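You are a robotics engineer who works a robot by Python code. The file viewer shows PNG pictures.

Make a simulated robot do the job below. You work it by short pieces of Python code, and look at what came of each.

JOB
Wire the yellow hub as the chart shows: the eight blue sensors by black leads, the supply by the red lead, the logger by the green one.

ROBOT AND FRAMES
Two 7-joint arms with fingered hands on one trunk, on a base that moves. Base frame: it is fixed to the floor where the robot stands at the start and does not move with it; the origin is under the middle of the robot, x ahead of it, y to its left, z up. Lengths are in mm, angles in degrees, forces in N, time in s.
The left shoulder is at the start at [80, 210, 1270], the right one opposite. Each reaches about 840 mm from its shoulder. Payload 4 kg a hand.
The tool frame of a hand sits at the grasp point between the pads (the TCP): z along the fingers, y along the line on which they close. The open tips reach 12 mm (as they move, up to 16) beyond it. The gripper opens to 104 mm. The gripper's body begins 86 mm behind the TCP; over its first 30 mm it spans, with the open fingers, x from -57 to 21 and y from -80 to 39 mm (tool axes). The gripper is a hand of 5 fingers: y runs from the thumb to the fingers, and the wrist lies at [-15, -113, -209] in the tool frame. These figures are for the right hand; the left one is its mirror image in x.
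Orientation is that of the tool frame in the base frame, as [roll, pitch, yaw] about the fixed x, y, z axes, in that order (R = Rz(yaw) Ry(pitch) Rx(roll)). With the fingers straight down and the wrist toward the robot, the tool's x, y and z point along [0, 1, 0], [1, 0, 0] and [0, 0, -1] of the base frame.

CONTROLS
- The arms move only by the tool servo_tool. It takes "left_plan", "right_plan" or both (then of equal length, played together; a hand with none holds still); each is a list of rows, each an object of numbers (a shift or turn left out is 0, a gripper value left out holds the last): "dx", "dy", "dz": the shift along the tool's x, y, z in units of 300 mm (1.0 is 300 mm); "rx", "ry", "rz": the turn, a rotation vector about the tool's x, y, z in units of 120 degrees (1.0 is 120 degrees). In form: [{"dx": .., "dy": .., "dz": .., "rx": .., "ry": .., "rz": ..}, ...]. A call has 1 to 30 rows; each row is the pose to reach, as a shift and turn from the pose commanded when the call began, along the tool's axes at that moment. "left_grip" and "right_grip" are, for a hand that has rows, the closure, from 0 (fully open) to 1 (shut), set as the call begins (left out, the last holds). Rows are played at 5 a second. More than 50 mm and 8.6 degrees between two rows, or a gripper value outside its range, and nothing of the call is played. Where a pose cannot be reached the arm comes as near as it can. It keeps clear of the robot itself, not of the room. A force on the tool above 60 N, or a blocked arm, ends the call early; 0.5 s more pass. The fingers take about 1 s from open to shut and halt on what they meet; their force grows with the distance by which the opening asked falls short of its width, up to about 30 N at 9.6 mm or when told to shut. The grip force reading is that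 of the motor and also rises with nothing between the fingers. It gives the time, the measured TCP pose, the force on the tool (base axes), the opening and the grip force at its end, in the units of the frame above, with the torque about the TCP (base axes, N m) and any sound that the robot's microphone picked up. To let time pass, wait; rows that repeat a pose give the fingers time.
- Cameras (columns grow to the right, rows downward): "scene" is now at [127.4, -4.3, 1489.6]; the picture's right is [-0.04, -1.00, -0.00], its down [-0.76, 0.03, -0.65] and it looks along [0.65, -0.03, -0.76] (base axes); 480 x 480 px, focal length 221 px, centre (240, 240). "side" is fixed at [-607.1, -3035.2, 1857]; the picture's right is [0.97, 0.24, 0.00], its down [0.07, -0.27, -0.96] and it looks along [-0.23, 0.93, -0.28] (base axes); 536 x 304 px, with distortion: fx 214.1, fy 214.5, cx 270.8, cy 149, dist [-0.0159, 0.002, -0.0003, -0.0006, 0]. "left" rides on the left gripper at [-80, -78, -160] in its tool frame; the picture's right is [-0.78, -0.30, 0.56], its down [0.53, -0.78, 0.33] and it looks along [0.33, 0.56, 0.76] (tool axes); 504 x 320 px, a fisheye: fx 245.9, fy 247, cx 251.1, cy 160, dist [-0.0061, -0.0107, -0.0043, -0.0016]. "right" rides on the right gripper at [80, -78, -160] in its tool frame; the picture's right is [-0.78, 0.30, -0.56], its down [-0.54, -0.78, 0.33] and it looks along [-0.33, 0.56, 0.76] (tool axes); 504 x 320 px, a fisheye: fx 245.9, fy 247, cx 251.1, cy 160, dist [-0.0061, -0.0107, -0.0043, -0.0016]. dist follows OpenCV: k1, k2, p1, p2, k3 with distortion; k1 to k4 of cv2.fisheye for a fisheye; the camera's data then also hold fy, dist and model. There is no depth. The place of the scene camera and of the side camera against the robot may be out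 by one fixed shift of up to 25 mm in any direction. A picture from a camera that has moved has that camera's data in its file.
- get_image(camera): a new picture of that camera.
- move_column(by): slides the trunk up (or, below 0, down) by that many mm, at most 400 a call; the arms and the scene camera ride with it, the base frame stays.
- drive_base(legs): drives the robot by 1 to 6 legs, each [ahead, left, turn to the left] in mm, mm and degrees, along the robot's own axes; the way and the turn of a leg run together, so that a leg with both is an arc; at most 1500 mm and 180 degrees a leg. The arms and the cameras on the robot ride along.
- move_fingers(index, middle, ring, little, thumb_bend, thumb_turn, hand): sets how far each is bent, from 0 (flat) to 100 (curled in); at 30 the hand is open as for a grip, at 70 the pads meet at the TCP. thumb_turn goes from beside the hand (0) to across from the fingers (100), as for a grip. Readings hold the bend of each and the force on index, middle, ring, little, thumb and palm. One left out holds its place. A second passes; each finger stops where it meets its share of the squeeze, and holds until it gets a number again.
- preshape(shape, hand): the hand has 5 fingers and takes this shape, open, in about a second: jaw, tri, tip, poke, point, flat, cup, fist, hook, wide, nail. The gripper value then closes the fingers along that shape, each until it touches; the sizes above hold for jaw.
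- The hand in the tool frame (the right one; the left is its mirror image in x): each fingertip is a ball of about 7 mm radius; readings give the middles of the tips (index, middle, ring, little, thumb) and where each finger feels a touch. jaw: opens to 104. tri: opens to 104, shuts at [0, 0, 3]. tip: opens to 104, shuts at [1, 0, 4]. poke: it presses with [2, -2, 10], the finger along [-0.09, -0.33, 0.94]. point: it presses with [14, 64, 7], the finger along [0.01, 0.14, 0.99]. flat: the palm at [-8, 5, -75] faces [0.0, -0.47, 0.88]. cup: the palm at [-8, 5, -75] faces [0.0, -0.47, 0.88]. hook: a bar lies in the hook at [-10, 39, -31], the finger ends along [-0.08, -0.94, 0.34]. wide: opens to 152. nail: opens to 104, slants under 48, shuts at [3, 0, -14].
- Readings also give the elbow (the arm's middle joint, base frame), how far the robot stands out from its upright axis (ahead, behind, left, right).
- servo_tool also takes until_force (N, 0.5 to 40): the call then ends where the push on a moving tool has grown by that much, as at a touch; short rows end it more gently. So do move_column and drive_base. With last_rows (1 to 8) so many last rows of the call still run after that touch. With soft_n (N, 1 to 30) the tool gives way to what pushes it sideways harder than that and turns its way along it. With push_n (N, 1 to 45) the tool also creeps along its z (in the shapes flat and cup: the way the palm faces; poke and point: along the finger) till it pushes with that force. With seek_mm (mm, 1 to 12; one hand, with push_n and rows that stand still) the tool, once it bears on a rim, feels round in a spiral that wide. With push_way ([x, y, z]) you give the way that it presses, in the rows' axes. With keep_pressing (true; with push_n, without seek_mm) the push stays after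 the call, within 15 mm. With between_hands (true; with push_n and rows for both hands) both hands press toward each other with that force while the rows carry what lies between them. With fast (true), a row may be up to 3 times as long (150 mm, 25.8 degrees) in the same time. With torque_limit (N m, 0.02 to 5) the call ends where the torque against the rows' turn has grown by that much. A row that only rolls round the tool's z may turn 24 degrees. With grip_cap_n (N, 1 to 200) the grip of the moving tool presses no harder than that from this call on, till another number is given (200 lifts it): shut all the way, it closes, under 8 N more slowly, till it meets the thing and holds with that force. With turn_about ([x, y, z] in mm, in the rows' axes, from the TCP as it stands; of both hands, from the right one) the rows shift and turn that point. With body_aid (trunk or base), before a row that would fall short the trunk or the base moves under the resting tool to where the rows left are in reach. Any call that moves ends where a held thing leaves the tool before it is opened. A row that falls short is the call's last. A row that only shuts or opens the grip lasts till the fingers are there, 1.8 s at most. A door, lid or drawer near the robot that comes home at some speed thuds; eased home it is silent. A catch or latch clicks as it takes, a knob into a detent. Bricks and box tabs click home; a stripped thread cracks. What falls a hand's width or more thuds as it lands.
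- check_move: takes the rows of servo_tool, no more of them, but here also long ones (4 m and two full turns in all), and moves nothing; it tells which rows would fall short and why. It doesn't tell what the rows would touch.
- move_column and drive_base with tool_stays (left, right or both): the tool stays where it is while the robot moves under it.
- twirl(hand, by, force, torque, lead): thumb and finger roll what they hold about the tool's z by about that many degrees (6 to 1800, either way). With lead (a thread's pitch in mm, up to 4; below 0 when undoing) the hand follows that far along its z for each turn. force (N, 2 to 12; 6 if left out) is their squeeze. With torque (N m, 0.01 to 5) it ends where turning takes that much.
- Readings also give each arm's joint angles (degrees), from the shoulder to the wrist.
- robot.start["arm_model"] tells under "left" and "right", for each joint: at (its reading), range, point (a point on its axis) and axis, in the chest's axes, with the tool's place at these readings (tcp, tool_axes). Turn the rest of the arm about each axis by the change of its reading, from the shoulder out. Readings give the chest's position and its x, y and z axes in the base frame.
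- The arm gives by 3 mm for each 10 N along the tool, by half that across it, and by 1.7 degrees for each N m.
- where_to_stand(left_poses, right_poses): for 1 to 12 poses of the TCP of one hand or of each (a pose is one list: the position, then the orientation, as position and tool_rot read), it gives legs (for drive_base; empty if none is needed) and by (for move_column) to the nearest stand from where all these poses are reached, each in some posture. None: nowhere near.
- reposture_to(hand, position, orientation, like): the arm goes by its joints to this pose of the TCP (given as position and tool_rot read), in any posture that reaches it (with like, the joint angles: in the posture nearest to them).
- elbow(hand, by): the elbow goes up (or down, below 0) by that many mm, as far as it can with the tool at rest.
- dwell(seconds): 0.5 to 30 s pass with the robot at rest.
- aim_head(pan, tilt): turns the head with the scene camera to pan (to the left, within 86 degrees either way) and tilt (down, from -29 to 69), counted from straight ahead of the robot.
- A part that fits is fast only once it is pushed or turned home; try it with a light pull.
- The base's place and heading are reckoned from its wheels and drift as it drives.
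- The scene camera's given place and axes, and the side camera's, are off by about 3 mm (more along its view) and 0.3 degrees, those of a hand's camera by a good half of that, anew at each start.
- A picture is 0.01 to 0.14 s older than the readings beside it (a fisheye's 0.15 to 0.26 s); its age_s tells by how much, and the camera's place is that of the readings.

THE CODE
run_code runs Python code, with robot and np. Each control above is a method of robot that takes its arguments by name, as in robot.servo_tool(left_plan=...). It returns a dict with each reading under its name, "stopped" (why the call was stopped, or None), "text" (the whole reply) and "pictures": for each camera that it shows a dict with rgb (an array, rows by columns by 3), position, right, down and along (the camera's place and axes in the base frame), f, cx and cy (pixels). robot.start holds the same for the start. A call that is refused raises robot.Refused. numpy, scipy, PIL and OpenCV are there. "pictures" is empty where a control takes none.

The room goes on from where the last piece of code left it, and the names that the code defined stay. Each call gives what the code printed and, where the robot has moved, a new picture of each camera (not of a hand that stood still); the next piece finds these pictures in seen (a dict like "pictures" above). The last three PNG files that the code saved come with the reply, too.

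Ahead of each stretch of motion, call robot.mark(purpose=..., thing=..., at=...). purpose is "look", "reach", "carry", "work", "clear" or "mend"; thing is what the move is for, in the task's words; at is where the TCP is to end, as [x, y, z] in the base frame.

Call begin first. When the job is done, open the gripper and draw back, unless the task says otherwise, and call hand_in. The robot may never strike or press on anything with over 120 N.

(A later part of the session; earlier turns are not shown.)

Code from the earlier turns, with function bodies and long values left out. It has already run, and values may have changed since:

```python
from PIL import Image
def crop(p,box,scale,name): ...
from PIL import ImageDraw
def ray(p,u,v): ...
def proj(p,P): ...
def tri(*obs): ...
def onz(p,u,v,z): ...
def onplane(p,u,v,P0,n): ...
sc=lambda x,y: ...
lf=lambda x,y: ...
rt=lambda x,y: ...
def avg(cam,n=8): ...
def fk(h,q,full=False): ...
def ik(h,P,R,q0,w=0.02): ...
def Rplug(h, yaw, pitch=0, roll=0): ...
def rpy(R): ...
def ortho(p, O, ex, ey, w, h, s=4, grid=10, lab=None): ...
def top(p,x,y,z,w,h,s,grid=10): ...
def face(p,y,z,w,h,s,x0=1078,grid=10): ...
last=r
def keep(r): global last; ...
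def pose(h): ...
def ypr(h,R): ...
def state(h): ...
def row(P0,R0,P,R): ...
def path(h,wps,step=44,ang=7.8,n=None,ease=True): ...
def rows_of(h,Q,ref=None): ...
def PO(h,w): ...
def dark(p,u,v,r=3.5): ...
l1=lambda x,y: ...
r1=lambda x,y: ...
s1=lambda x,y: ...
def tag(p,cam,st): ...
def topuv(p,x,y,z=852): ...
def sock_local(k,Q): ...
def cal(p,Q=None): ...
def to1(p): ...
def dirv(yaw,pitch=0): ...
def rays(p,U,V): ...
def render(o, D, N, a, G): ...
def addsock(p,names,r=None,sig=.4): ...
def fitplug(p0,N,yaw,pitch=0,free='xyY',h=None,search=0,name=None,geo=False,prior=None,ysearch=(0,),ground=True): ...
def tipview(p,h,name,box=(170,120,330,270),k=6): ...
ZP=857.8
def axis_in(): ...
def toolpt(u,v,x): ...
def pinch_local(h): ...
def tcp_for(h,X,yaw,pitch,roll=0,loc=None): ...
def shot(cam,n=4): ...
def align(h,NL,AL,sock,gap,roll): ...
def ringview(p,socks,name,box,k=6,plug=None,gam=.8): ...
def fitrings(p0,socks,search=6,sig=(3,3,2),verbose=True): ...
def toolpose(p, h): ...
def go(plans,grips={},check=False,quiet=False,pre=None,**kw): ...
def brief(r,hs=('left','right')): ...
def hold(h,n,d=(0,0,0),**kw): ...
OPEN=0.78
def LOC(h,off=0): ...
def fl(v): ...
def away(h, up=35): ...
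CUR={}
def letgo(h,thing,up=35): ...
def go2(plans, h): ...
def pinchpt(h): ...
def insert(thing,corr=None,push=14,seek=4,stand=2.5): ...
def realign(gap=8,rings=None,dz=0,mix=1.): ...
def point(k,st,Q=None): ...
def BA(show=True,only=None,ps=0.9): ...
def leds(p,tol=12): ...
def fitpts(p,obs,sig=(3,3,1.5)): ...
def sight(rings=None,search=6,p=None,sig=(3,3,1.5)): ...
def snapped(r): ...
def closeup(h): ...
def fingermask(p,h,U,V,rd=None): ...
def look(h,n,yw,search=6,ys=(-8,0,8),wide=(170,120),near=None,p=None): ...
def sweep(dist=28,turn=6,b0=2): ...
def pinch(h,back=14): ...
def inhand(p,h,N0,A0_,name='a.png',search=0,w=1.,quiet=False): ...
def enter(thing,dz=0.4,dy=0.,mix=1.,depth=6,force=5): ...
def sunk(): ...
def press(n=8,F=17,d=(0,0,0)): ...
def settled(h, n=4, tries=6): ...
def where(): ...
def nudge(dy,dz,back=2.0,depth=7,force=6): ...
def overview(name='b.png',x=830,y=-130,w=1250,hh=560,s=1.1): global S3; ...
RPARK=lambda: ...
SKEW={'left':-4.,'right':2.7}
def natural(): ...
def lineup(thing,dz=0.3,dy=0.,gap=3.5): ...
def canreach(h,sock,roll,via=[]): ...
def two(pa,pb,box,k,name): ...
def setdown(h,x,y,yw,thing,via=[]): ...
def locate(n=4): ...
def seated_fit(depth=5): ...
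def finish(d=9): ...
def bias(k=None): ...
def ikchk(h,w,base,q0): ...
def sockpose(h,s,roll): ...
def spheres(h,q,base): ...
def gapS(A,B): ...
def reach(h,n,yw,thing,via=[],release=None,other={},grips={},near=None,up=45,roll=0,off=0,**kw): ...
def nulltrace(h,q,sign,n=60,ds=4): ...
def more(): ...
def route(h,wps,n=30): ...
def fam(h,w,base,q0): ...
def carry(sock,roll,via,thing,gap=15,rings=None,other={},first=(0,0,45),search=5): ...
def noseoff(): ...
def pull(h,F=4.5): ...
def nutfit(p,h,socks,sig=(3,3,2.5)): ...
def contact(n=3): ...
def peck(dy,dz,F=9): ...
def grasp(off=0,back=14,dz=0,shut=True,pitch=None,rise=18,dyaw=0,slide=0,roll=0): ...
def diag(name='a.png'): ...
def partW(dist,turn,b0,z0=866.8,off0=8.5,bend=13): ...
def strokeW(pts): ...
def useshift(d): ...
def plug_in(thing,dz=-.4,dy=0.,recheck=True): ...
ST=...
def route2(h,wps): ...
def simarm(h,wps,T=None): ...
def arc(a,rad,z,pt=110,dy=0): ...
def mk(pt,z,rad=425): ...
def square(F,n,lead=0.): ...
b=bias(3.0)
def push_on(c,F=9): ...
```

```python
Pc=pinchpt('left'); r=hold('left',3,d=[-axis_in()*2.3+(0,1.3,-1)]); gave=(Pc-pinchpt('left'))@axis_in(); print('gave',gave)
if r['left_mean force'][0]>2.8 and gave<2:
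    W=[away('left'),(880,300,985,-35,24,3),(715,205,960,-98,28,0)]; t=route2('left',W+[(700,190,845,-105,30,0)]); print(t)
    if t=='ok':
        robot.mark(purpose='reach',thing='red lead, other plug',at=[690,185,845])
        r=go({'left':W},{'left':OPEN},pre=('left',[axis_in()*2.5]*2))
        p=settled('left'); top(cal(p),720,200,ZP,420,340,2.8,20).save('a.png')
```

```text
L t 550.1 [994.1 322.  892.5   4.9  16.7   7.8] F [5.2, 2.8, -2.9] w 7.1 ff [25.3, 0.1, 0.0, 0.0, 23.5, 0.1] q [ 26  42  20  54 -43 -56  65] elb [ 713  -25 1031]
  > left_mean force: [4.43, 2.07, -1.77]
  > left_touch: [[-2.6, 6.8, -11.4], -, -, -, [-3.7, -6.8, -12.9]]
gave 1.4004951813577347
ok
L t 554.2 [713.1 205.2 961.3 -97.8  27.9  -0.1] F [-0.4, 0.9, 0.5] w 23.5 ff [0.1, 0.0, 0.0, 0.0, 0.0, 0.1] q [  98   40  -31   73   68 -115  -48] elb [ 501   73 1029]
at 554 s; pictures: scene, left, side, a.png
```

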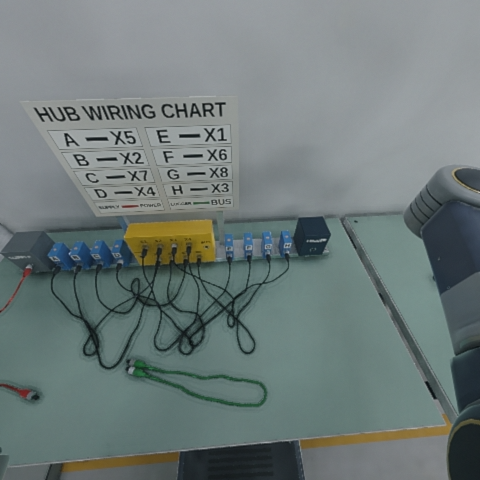

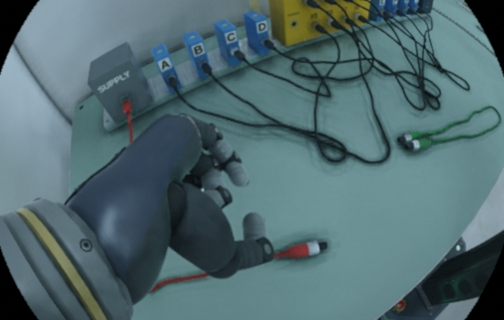

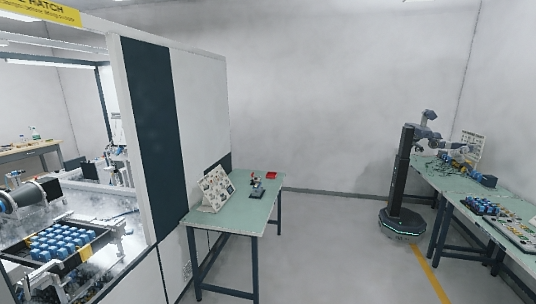

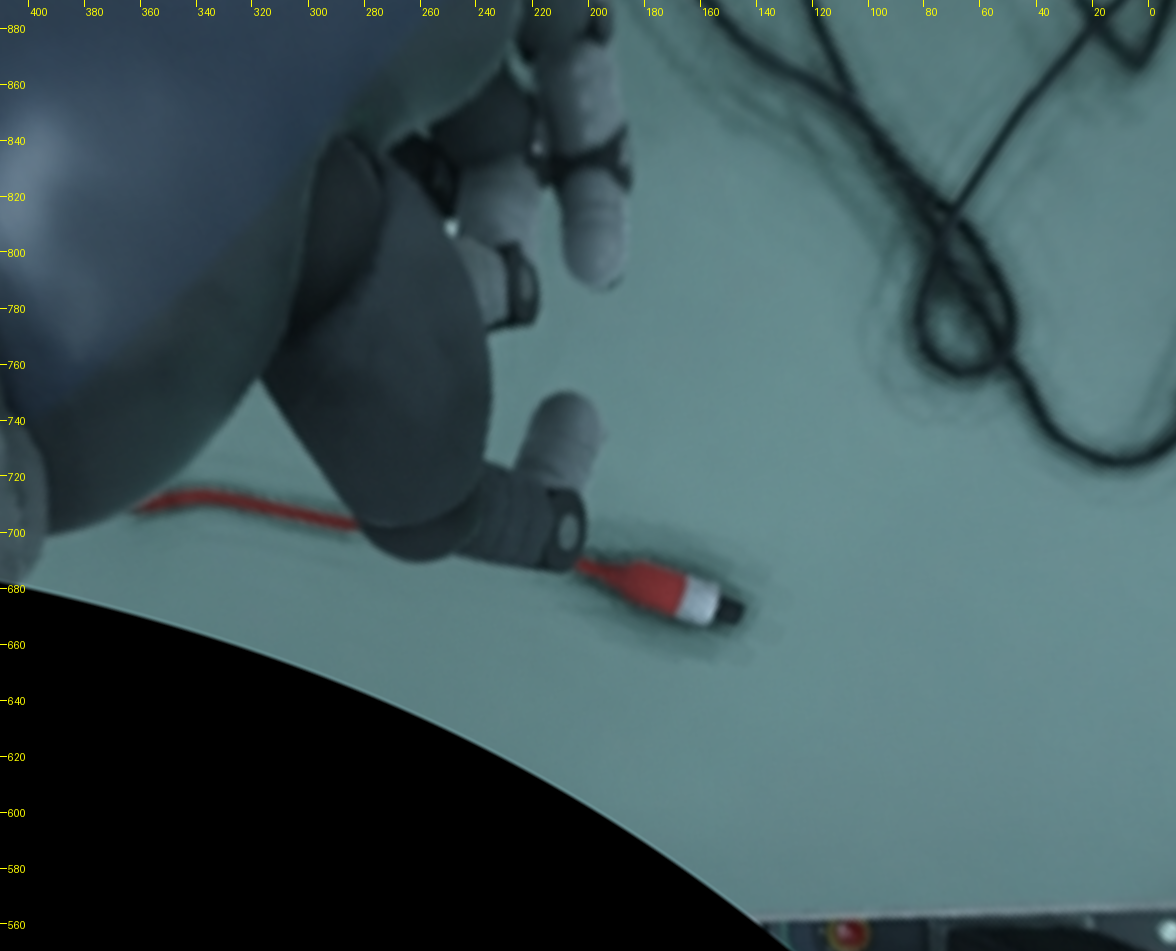

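```python
f1=fitplug(p,(675,160,ZP),-107,h='left',search=6); print(f1)
g=CUR['raw']; q=cal(g); P,R=toolpose(g,'left')
# the shut left hand, drawn in its own finger plane (tool x=-3): u to the index side, h up the hand from the pinch
O=P+R@np.array([-3,-.5,-14.3-35]); im=ortho(q,O,R[:,1],R[:,2],150,110,6,10,lab=(lambda t:t,lambda t:35-t)).point(lambda v:255*(v/255)**.6); d=ImageDraw.Draw(im)
def uh(rel,roll,pt): 
    a=np.radians(-roll); return rel[0]*np.cos(a)-rel[1]*np.sin(a),(rel[0]*np.sin(a)+rel[1]*np.cos(a))/np.cos(np.radians(pt))
S0=point('POWER',ST)
for roll,c in((-50,(255,0,0)),(-60,(0,255,0)),(-70,(255,255,0))):
    for k in('X1','D','X5'):
        u,h_=uh((point(k,ST)-S0)[1:],roll,28); x,y=(u+75)*6,(35-h_+55)*6; d.ellipse([x-45,y-51,x+45,y+51],outline=c); d.text((x-10,y-5),k,fill=c)
im.save('a.png'); print(S0,point('X1',ST)-S0,point('D',ST)-S0)
```

```text
(array([675.6, 161.4, 857.8]), -107.44753307869448, 0.0)
[1026.1  -25.1  918.4] [  1.  -29.2  47.9] [ -2.2  69.6 -15. ]
at 554 s; pictures: a.png
```

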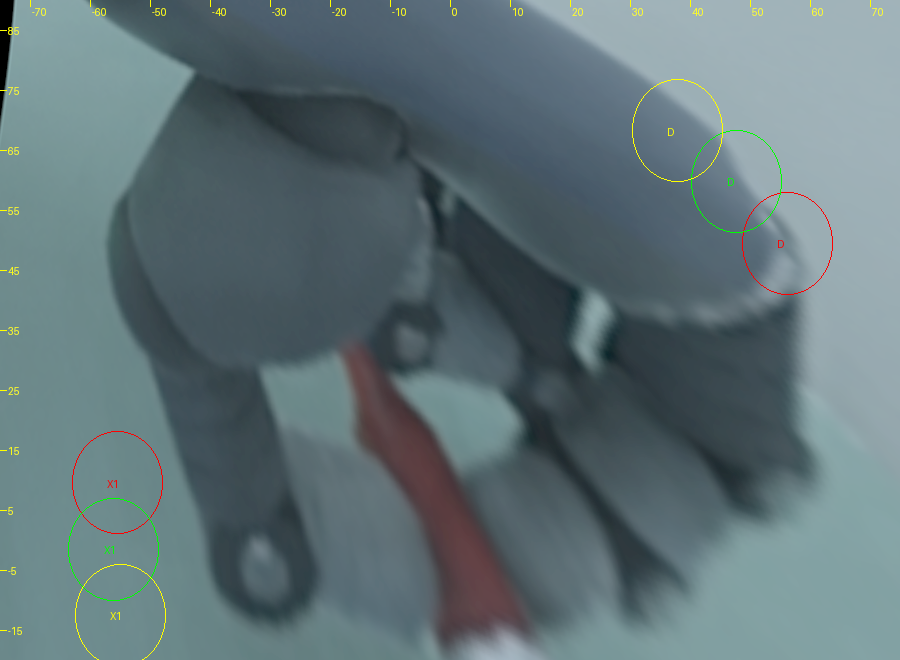

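```python
n,yw=f1[0],f1[1]; PT=28
k=np.radians(SKEW['left']); le=np.radians(PT); A=np.array([-np.cos(le)*np.cos(k),np.cos(le)*np.sin(k),np.sin(le)])
wP=align('left',LOC('left')+15.5*A,A,'POWER',-22,-52); print(wP)
hov=tcp_for('left',n-22*dirv(yw)+(0,0,45),yw,PT,loc=LOC('left')); low=tcp_for('left',n-15.5*dirv(yw),yw,PT,loc=LOC('left'))
viaP=[low+(0,0,50,0,0,0),(760,140,980,-75,28,-15),(860,50,1000,-25,28,-40),wP+(-95,18,25,0,0,0),wP]
t=route2('left',[hov,low]+viaP); print(t)
if t=='ok':
    robot.mark(purpose='reach',thing='red lead, other plug',at=fl(low[:3]))
    r=go({'left':[hov]},step=30); look('left',n,yw,p=settled('left'))
```

```text
[1021.3  -35.7  909.3    7.7   23.6  -51.9]
ok
L t 555.4 [ 679.7  178.2  889.6 -107.5   28.2   -0.2] F [0.7, -0.2, 0.3] w 23.5 ff [0.1, 0.1, 0.0, 0.1, 0.1, 0.0] q [ 103   34  -37   68   63 -115  -65] elb [ 495   43 1013]
plug (array([679.2, 162.1, 857.8]), -107.5062584883894, 0.0)
at 555 s; pictures: scene, left, side, a.png
```

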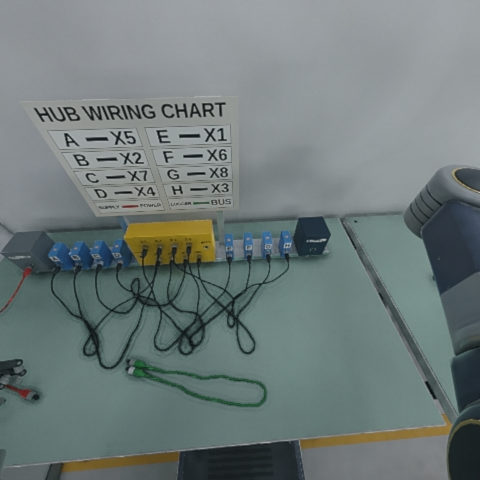

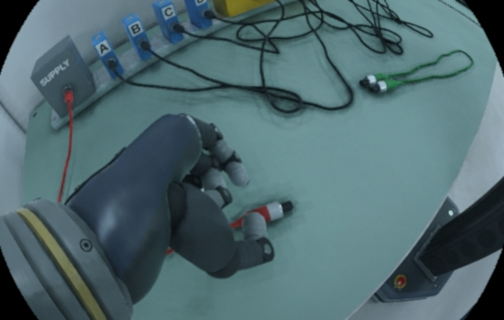

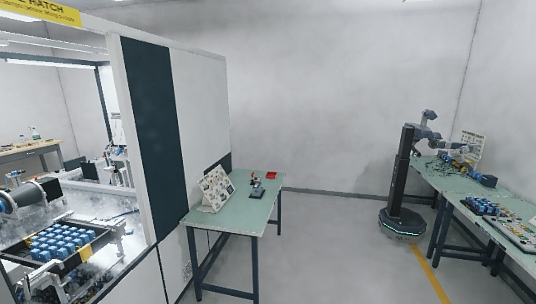

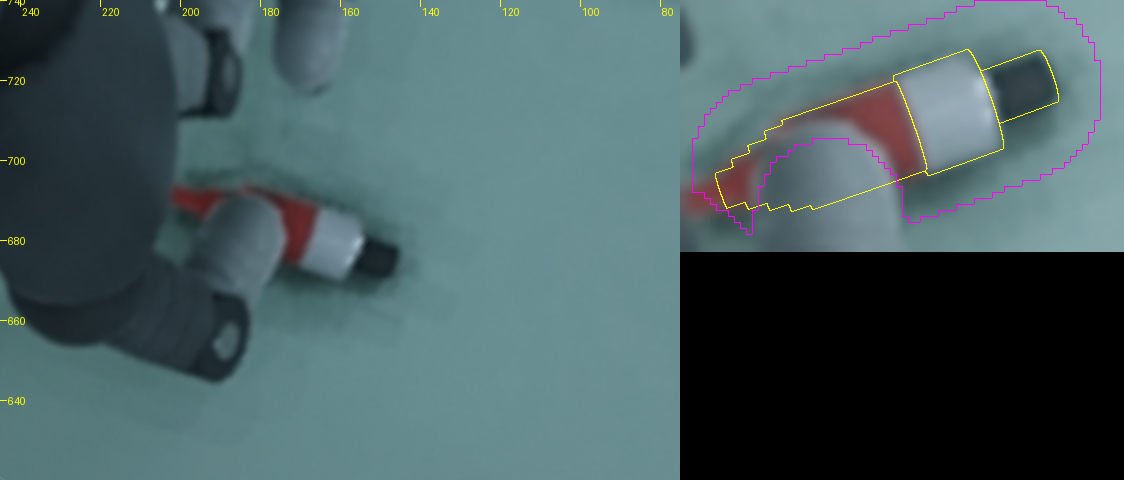

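```python
print(grasp(back=15.5,pitch=PT)); print(np.degrees(np.arcsin(CUR['AL'][2])))
```

```text
L t 556.4 [ 681.3  172.4  844.6 -107.6   28.3    0.2] F [-0.1, 0.7, 0.9] w 23.7 ff [0.0, 0.7, 0.0, 0.0, 0.7, 0.1] q [ 103   32  -38   63   60 -110  -71] elb [ 498   35 1009]
  > left_touch: [-, [10.8, -0.5, -23.8], -, -, [1.9, -22.1, -6.2]]
L t 559.2 [ 681.6  172.5  843.1 -107.6   28.     0.3] F [0.8, 1.4, 3.7] w 10.8 ff [7.3, 0.0, 0.0, 0.1, 6.3, 0.0] q [ 103   32  -38   63   60 -110  -71] elb [ 496   34 1009]
  > left_mean force: [0.02, 1.09, 3.05]
  > left_touch: [[-2.7, 9.0, -12.2], -, -, -, [-2.0, -10.1, -14.3]]
in hand: nut [-17.   -1.1  -7.2] skew 1.0
True
28.156294147144738
at 559 s; pictures: scene, left, side, c.png
```

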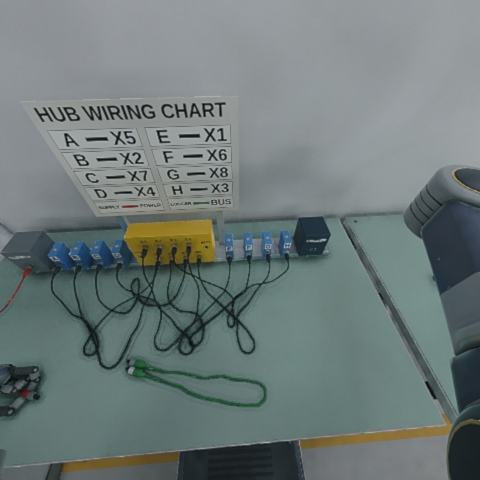

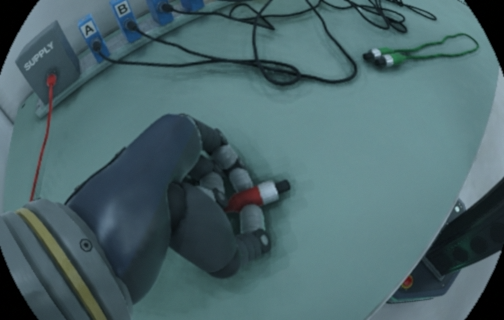

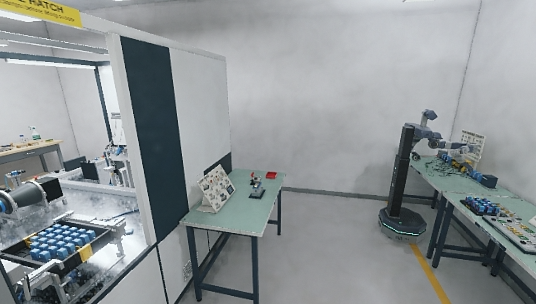

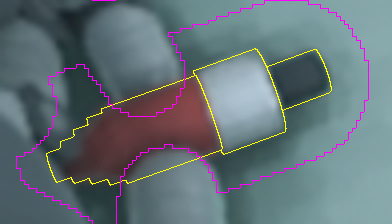

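```python
def carry(sock,roll,via,thing,gap=15,rings=None,other={},first=(0,0,45),search=5,pre=(-42,0,10)):
    h=CUR['h']; natural()
    w=align(h,CUR['NL'],CUR['AL'],sock,gap,roll); CUR.update(sock=sock,roll=roll,rings=rings)
    W=([state(h)+np.r_[first,0,0,0]] if first is not None else [])+list(via)+[w+np.r_[pre[0]*axis_in()+(0,pre[1],pre[2]),0,0,0],w]
    plans={h:W,**other}
    if not go({h:W+[w+np.r_[(gap+22)*axis_in(),0,0,0]],**other},check=True,step=20,ang=4): return False
    robot.mark(purpose='carry',thing=thing,at=fl(w[:3]+(gap+10)*axis_in()))
    r=go2(plans,h)
    if not r['stopped']: sight(rings,p=settled(h,6),search=search)
print(carry('POWER',-52,[(760,140,985,-75,28,-15),(865,55,1005,-25,28,-40)],'red lead to hub socket POWER',gap=18,rings=['POWER'],first=(0,0,50),pre=(-30,14,30)))
```

```text
L t 564.6 [980.7 -36.5 907.8   8.2  23.4 -51.6] F [0.2, -0.1, -1.3] w 8.0 ff [15.3, 0.0, 0.0, 0.0, 15.1, 0.0] q [ 59  28 -51  92  33 -89 112] elb [596  16 998]
  > left_touch: [[-3.7, 5.7, -14.2], -, -, -, [-3.1, -7.4, -16.1]]
camera shift [0.6 0.1 0.3] {'POWER': 0.7}
nut [995.5 -25.  918.3] yaw 10.0 pitch 5.8 | tool nut [-18.9  -1.9  -7.9] tip [-34.2  -2.9  -2.9] lean 18.3 skew -3.7
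tip - socket (along,left,up) [-14.6   3.4   1.5]
None
at 565 s; pictures: scene, left, side, a.png
```

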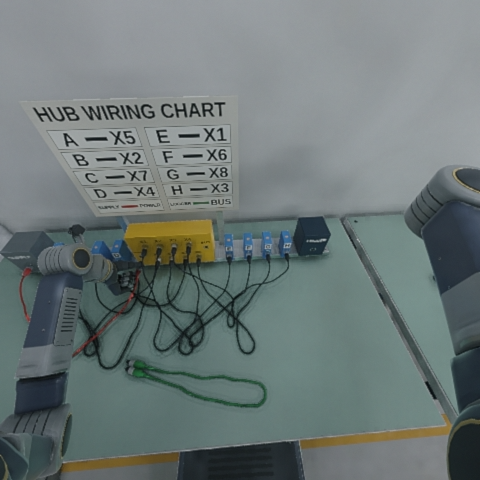

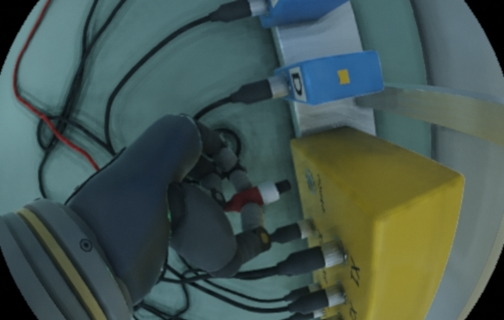

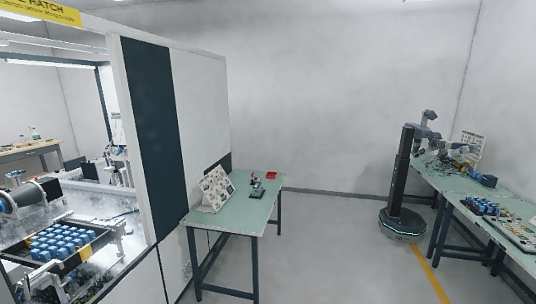

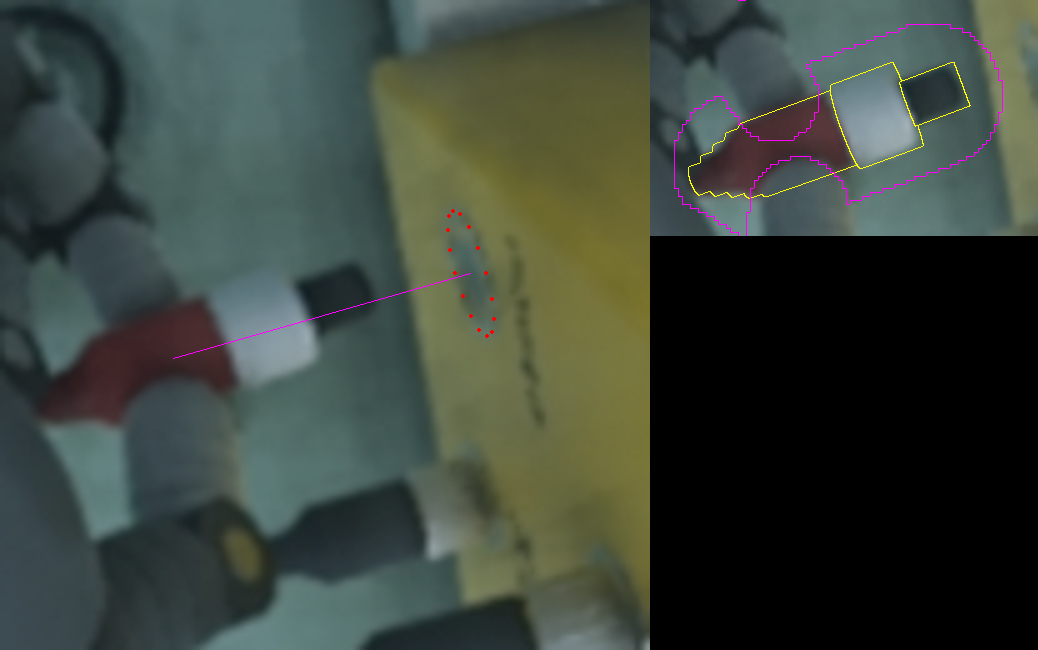

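```python
p=CUR['raw']; o=leds(p); print(o); fitpts(p,o); nutfit(p,'left',['X1','X2','X5','D','C'])
CUR['roll']=-50; b=bias(2.2); print(b)
lineup('red lead into hub socket POWER',gap=5.5,**b); print(noseoff())
CUR['NL'],CUR['AL']=CUR['NL2'],CUR['AL2']; sight(['POWER'],p=settled('left',6),search=3)
Image.fromarray(CUR['raw']['rgb']).crop((150,50,370,310)).resize((880,1040),Image.BICUBIC).point(lambda v:255*(v/255)**.6).save('c.png')
```

```text
[('lD', np.float64(343.2674077268157), np.float64(76.35605623107838))]
camera shift [ 0.5 -1.   0.1] ['lD'] rms px 0.00
X1 [-0.9  2.1  0. ]; X2 [-1.1  4.6  0. ]; X5 [-1.   0.9  0. ]; D [-0.9  0.4  0. ]; C [-0.7 -0.8  0. ]; shift [ 0.3 -0.1  2.3] res [-0.3 -0.1  0.   1.2  0.1 -0.8  0.3  0.3 -0.  -0.2]
{'dy': 0.9598309093262662, 'dz': 1.9133042459829184}
L t 565.6 [988.3 -34.7 911.4   7.   14.6 -50.1] F [0.3, -0.2, 0.1] w 7.9 ff [14.6, 0.1, 0.0, 0.1, 14.5, 0.1] q [ 54  36 -50  84  39 -94 108] elb [ 630   39 1021]
  > left_touch: [[-2.5, 6.5, -13.8], -, -, -, [-1.5, -7.9, -14.9]]
[-4.2 -0.5  0.4]
camera shift [-0.1  4.6 -0.7] {'POWER': 0.42}
nut [1002.   -22.2  920.6] yaw -0.1 pitch -1.9 | tool nut [-17.9  -2.3  -7.4] tip [-33.   -3.2  -1.5] lean 21.2 skew -3.4
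tip - socket (along,left,up) [-7.8  3.1  1.6]
at 566 s; pictures: scene, left, side, a.png, c.png
```

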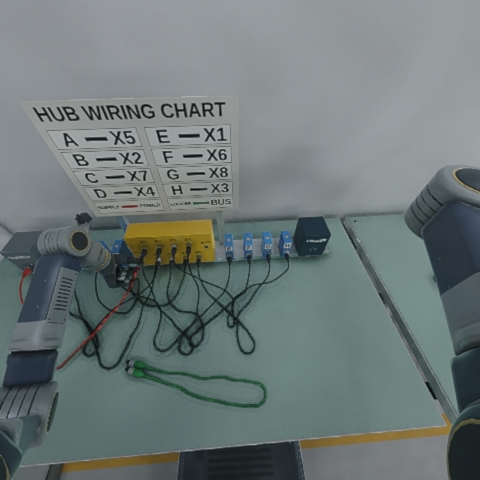

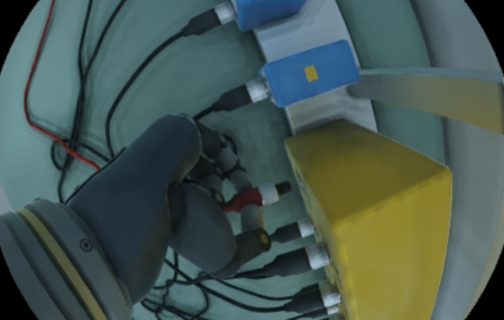

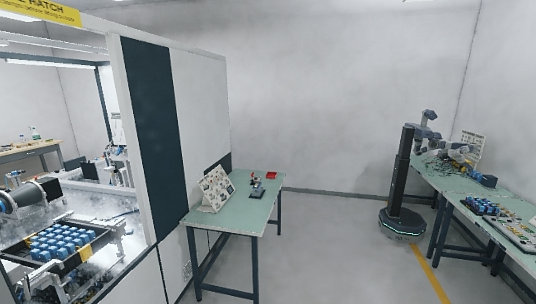

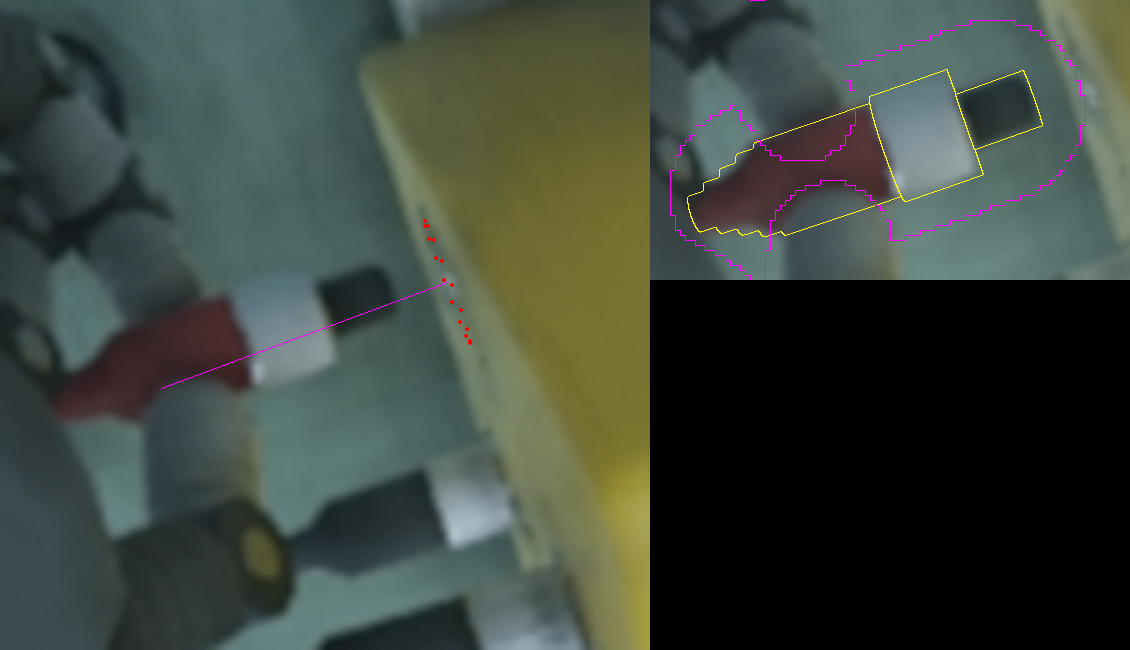

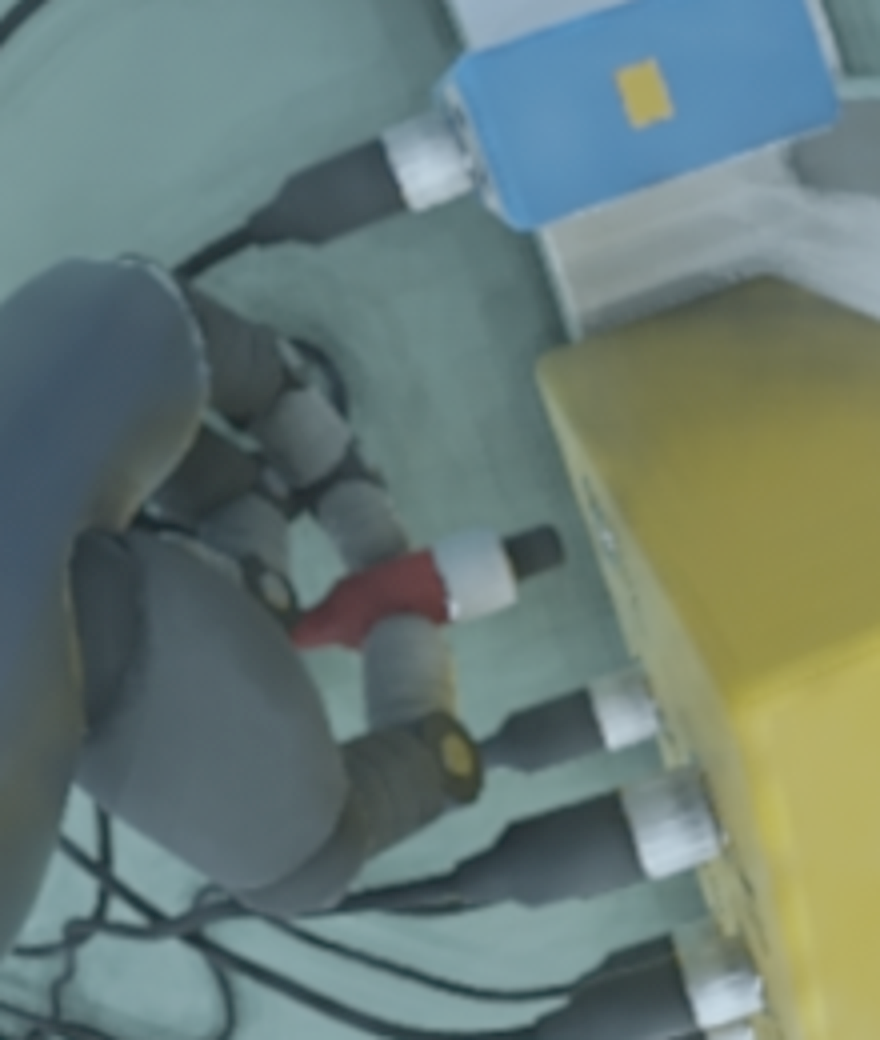

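```python
p=CUR['raw']; o=leds(p); qa=fitpts(p,o); qb=nutfit(p,'left',['X1','X5','D','C'])
for qq in(qa,qb): useshift(qq['dshift'])
uv=proj(cal(qb),point('POWER',ST)); ringview(qb,['POWER','X1','X5','D'],'a.png',(int(uv[0]-75),int(uv[1]-110),int(uv[0]+45),int(uv[1]+90)),k=5)
```

```text
camera shift [-1.1  1.2 -0.1] ['lD'] rms px 0.00
X1 [-0.4 -0.5  0. ]; X5 [-1.4 -1.3  0. ]; D [ 0.5 -1.2  0. ]; C [ 1.3 -1.9  0. ]; shift [-0.1  1.2  0.6] res [ 0.7  0.   1.4 -0.9 -0.5  0.3 -1.9  0.1]
[-9.  -0.3  2.2]
[-7.9 -0.3  2.9]
at 566 s; pictures: a.png
```

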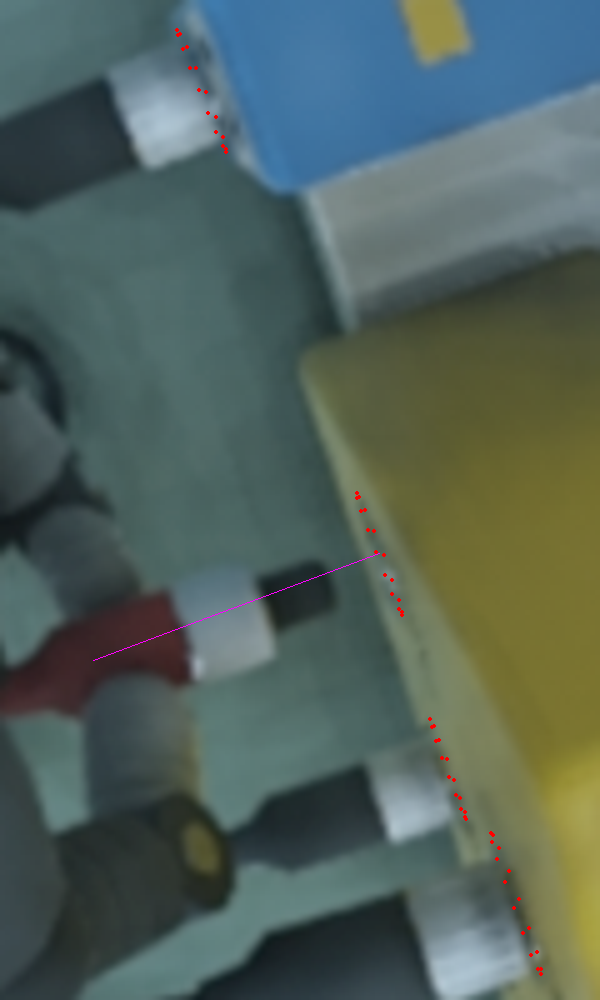

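```python
useshift((-.4,2.1,0)); b=bias(2.2)
lineup('red lead into hub socket POWER',gap=4.5,**b); e=noseoff(); print(e)
print(push_on(np.array([0,np.clip(-e[1],-2,2),np.clip(-e[2],-2,2)])))
```

```text
[-8.3  0.6  2.3]
L t 566.5 [992.  -35.1 909.5   6.7  17.2 -49.8] F [-0.2, 0.4, 0.1] w 7.9 ff [14.8, 0.0, 0.0, 0.0, 14.5, 0.0] q [ 54  35 -50  85  37 -92 109] elb [ 623   35 1018]
  > left_touch: [[-2.8, 5.7, -14.3], -, -, -, [-2.9, -7.9, -15.4]]
[-5.1 -0.  -0.7]
L t 566.9 [991.6 -36.7 909.4   6.7  17.2 -49.8] F [-0.3, -0.2, 0.3] w 7.9 ff [14.7, 0.1, 0.1, 0.1, 14.6, 0.0] q [ 54  35 -50  86  37 -92 110] elb [ 623   34 1016]
  > left_touch: [[-3.0, 6.0, -13.9], -, -, -, [-2.9, -7.8, -15.2]]
L t 568.8 [997.6 -35.3 910.2   7.2  16.9 -49.8] F [-9.3, 1.0, -0.5] w 7.8 ff [28.7, 0.0, 0.0, 0.1, 26.6, 0.0] q [ 53  36 -50  84  38 -92 110] elb [ 628   38 1019]
  > left_mean force: [-5.92, 0.72, -0.75]
  > left_touch: [[-3.2, 6.5, -12.6], -, -, -, [-2.1, -8.2, -14.2]]
nose at (depth,left,up) [ 0.5 -0.3 -0.1]
False
at 569 s; pictures: scene, left, side, a.png
```

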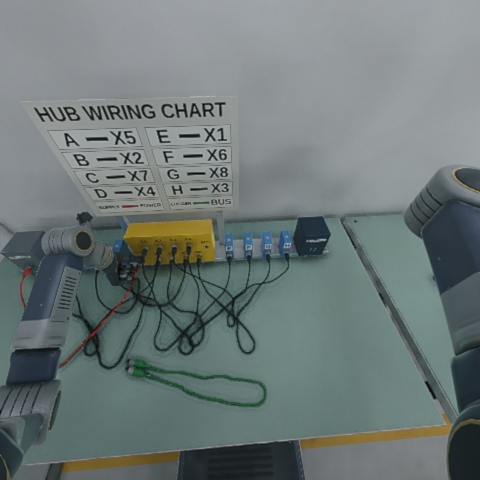

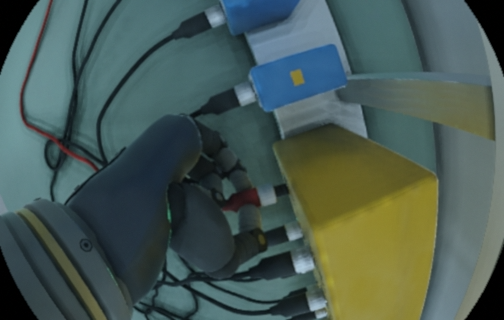

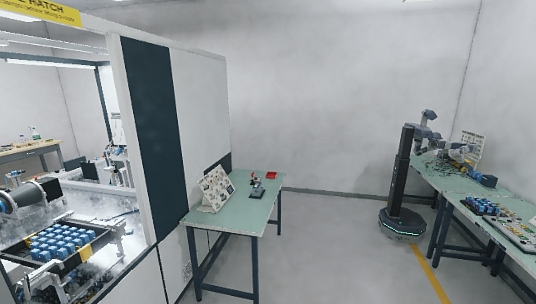

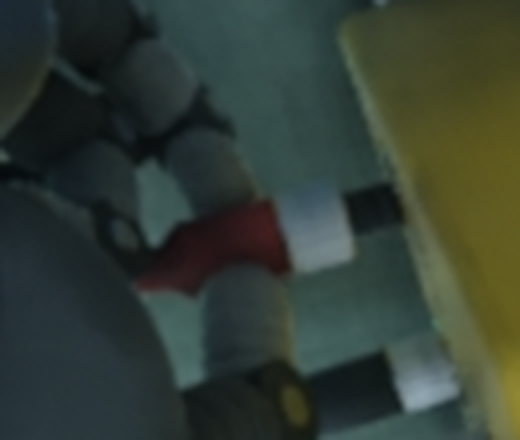

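```python
p=shot('left',8); CUR['raw']=p; qa=fitpts(p,leds(p)); qb=nutfit(p,'left',['X1','X5','D','C'])
NL,AL=inhand(qa,'left',CUR['NL2'],CUR['AL2'],name='c.png'); P,R=toolpose(qa,'left'); ax=axis_in(); ey=np.cross([0,0,1],ax)
e=P+R@(NL+16.2*AL)-point('POWER',ST); print(np.round([e@ax,e@ey,e[2]],1))
pS=shot('scene',30); qs=fitpts(pS,leds(pS)); uv=proj(cal(qs),point('POWER',ST))
ringview(qs,['POWER','X1','X5','X2','X6'],'a.png',(int(uv[0]-22),int(uv[1]-22),int(uv[0]+32),int(uv[1]+28)),k=18)
```

```text
camera shift [-0.3 -1.3 -0. ] ['lD'] rms px 0.00
X1 [0.3 2.8 0. ]; X5 [-0.2  1.8  0. ]; D [0.2 0.7 0. ]; C [ 0.4 -0.4  0. ]; shift [-0.2 -0.5  2.5] res [-0.1  0.2  0.3 -0.5  0.1  0.1 -0.3 -0. ]
nut [1010.5  -27.5  918.8] yaw -1.2 pitch 0.3 | tool nut [-16.  -2.  -7.] tip [-30.8  -3.6  -0.6] lean 23.0 skew -6.2
[ 0.4 -2.8  0.5]
camera shift [ 1.  -2.4 -0.1] ['lD'] rms px 0.03
at 569 s; pictures: c.png, a.png
```

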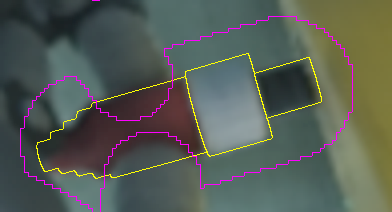

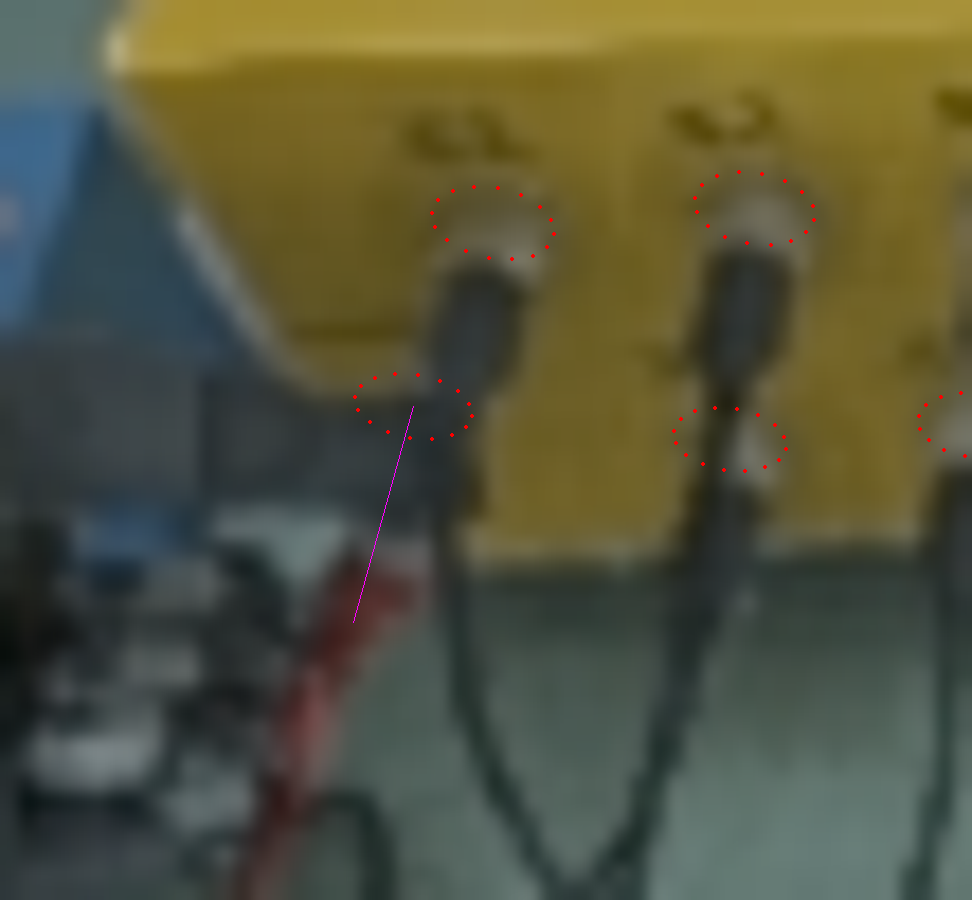

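```python
def peck(dy,dz,F=9):
    h=CUR['h']; ax=axis_in(); ey=np.cross([0,0,1],ax); c=ey*dy+np.array([0,0,dz]); b=-np.array(last[h+'_ft_force'])@ax/1.55+1.5
    e=noseoff(); CUR['home']=CUR['home']+ey*e[1]+np.array([0,0,e[2]])+c; th=-pose(h)[1][:,1]; th-=(th@ax)*ax
    hold(h,1,d=[-ax*b*.7+c*.2,-ax*b+c]); e=noseoff(); print(e); c=-np.clip(e[1],-2,2)*ey-np.array([0,0,np.clip(e[2],-2,2)])
    hold(h,8,d=c,push_n=F,way=ax); d=sunk(); CUR['pull']=0
    if d>4.0:
        s=square(19,8,1.5)
        if not s and noseoff()[0]>7.5: s=press(8,19,d=[th*1,th*2,th*2.5])
    closeup(h); return CUR['pull']>1.5
print(peck(2.3,.9))
```

```text
L t 569.6 [992.3 -35.2 911.2   6.6  17.4 -49.8] F [0.4, -0.7, -0.9] w 7.3 ff [15.9, 0.0, 0.1, 0.0, 15.7, 0.1] q [ 54  35 -50  85  37 -92 109] elb [ 621   35 1016]
  > left_touch: [[-7.1, 5.9, -12.5], -, -, -, [-3.6, -7.5, -13.0]]
[-4.8 -2.1  0.3]
L t 571.4 [996.6 -30.3 911.4   7.   17.  -49.7] F [-8.6, 1.1, 0.4] w 7.3 ff [28.6, 0.0, 0.1, 0.1, 28.0, 0.0] q [ 53  36 -49  83  38 -92 109] elb [ 631   37 1022]
  > left_mean force: [-5.68, 0.74, 0.1]
  > left_touch: [[-2.7, 5.9, -13.2], -, -, -, [-2.2, -8.3, -14.0]]
nose at (depth,left,up) [-0.3  2.7  0.4]
False
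at 571 s; pictures: scene, left, side, a.png
```

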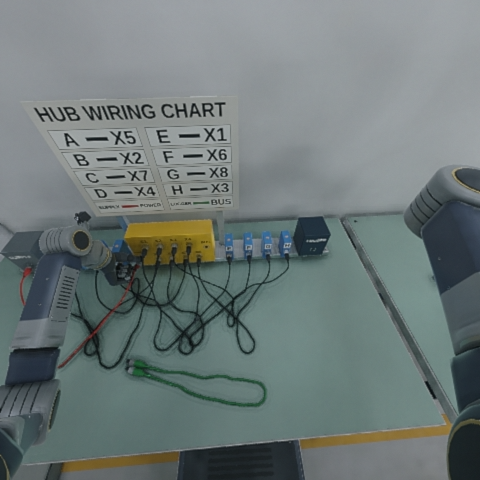

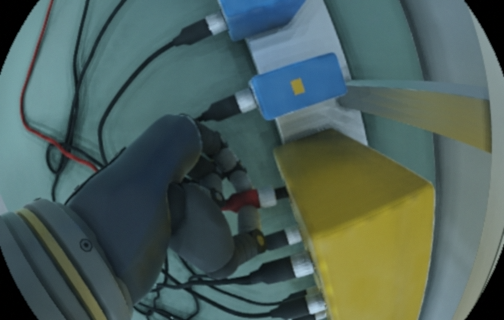

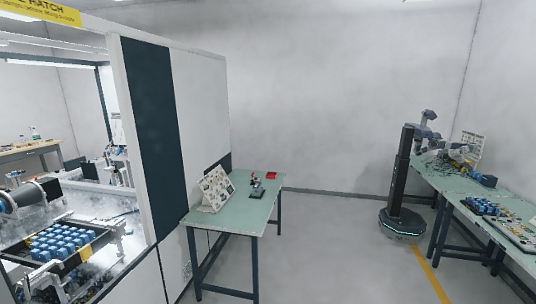

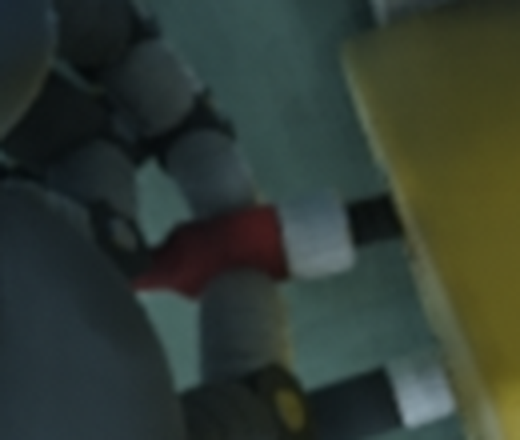

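```python
def meas():
    p=shot('left',8); CUR['raw']=p; qa=fitpts(p,leds(p)); qb=nutfit(p,'left',['X1','X5','D','C']); ax=axis_in(); ey=np.cross([0,0,1],ax)
    NL,AL=inhand(qa,'left',CUR['NL2'],CUR['AL2'],name='c.png')
    for qq in(qa,qb):
        P,R=toolpose(qq,'left'); e=P+R@(NL+16.2*AL)-point('POWER',ST); print(np.round([e@ax,e@ey,e[2]],1),'across %.1f toward camera %.1f'%(e@ey*.9-e[2]*.43,e@ey*.43+e[2]*.9))
    uv=proj(cal(qa),point('POWER',ST)); ringview(qa,['POWER','X1','X5'],'a.png',(int(uv[0]-70),int(uv[1]-55),int(uv[0]+35),int(uv[1]+85)),k=7)
    pS=shot('scene',20); qs=fitpts(pS,leds(pS)); uv=proj(cal(qs),point('POWER',ST)); ringview(qs,['POWER','X1','X5','X2','X6'],'b.png',(int(uv[0]-22),int(uv[1]-22),int(uv[0]+32),int(uv[1]+28)),k=14)
    return NL,AL
NLx,ALx=meas(); print(last['left_wrist_torque'],last['left_fingertips'])
```

```text
camera shift [ 1.4 -0.4  0.1] ['lD'] rms px 0.00
X1 [-1.4  2.8  0. ]; X5 [-1.9  1.3  0. ]; D [-1.3 -0.2  0. ]; C [-1.2 -1.5  0. ]; shift [1.4 0.4 3.3] res [ 0.1  0.2  0.3 -0.7 -0.   0.2 -0.3 -0. ]
nut [1009.9  -24.4  918.6] yaw -9.2 pitch -8.3 | tool nut [-13.8  -2.5  -5.9] tip [-27.   -3.6   3.3] lean 34.7 skew -4.8
[-0.5 -1.9 -2.1] across -0.8 toward camera -2.7
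[-0.5 -1.1  1.1] across -1.4 toward camera 0.5
camera shift [ 1.  -2.4 -0.1] ['lD'] rms px 0.03
[0.0, -0.08, 0.08] [[-2.2, 10.1, -14.1], [7.9, -2.3, -58.7], [25.0, -4.5, -66.6], [36.8, -6.0, -71.1], [-0.6, -13.5, -15.0]]
at 571 s; pictures: c.png, a.png, b.png
```

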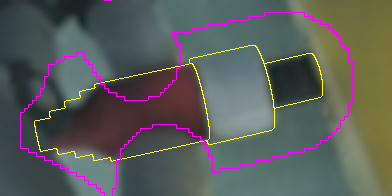

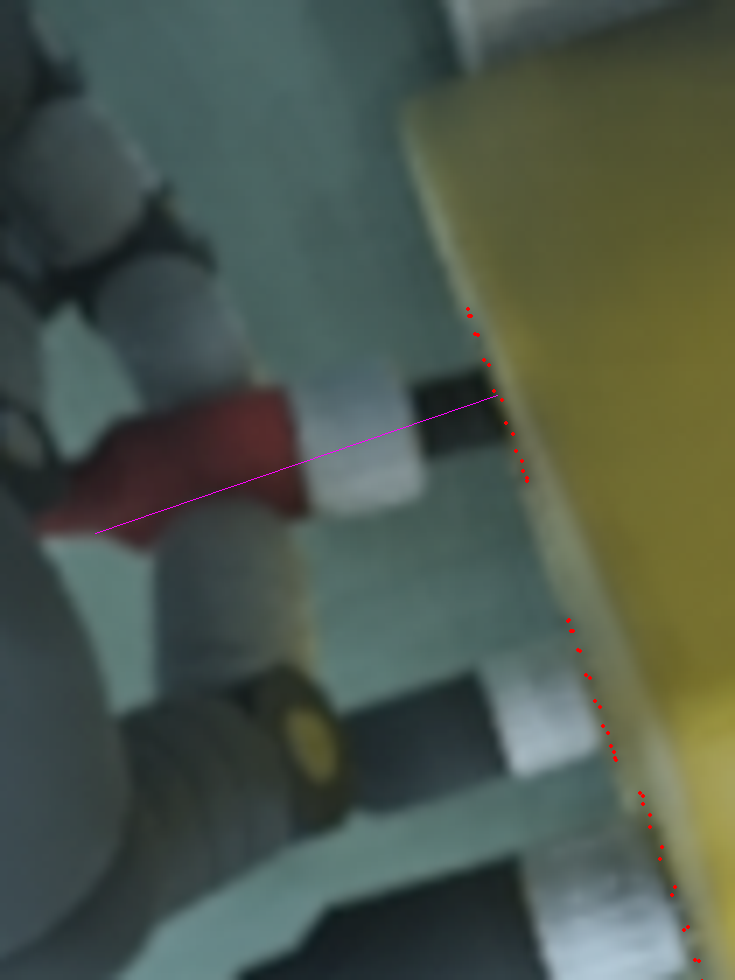

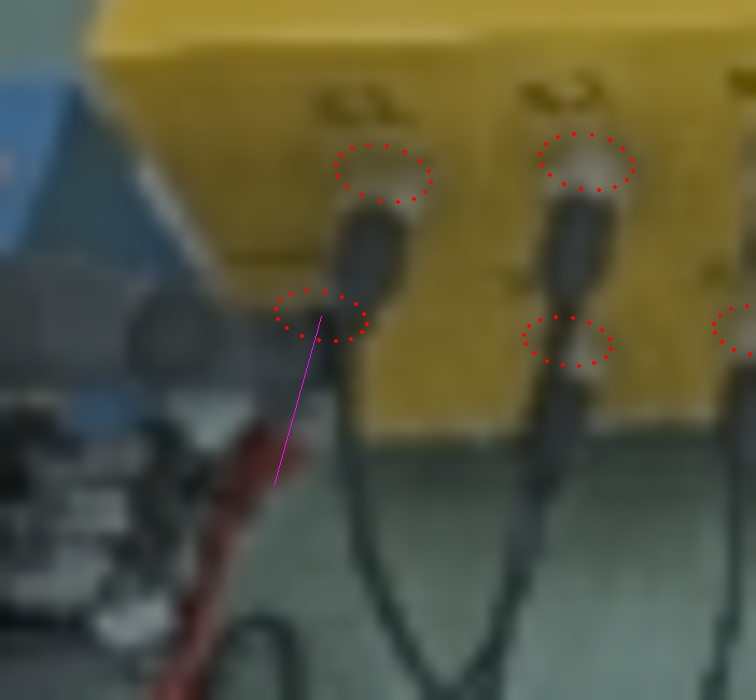

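```python
robot.mark(purpose='mend',thing='red lead into hub socket POWER',at=fl(pose('left')[0]-10*axis_in()))
hold('left',3,d=[-axis_in()*7,-axis_in()*15])
CUR['NL2'],CUR['AL2']=NLx,ALx; settled('left'); NLx,ALx=meas()
```

```text
L t 572.5 [986.8 -32.2 911.7   7.1  17.2 -49.8] F [0.2, 0.7, -0.2] w 7.3 ff [16.4, 0.0, 0.0, 0.0, 16.2, 0.0] q [ 55  34 -50  87  37 -93 109] elb [ 622   33 1015]
  > left_touch: [[-2.8, 6.2, -12.2], -, -, -, [-1.7, -7.9, -15.3]]
camera shift [-0.  -0.3  0. ] ['lD'] rms px 0.00
X1 [-0.2  1.9  0. ]; X5 [-0.5  1.   0. ]; D [ 0.  -0.1  0. ]; C [ 0.3 -1.6  0. ]; shift [-0.1  0.6  2.7] res [ 0.1  0.   0.4 -0.4  0.   0.4 -0.6 -0.1]
nut [1001.1  -25.2  920.8] yaw -2.6 pitch 2.8 | tool nut [-16.7  -3.9  -7.1] tip [-31.5  -6.2  -0.9] lean 22.5 skew -9.0
[-8.9 -0.5  3.2] across -1.8 toward camera 2.7
[-9.   0.4  5.9] across -2.2 toward camera 5.4
camera shift [ 0.5 -1.4 -0.1] ['lD'] rms px 0.02
at 573 s; pictures: scene, left, side, c.png, a.png, b.png
```

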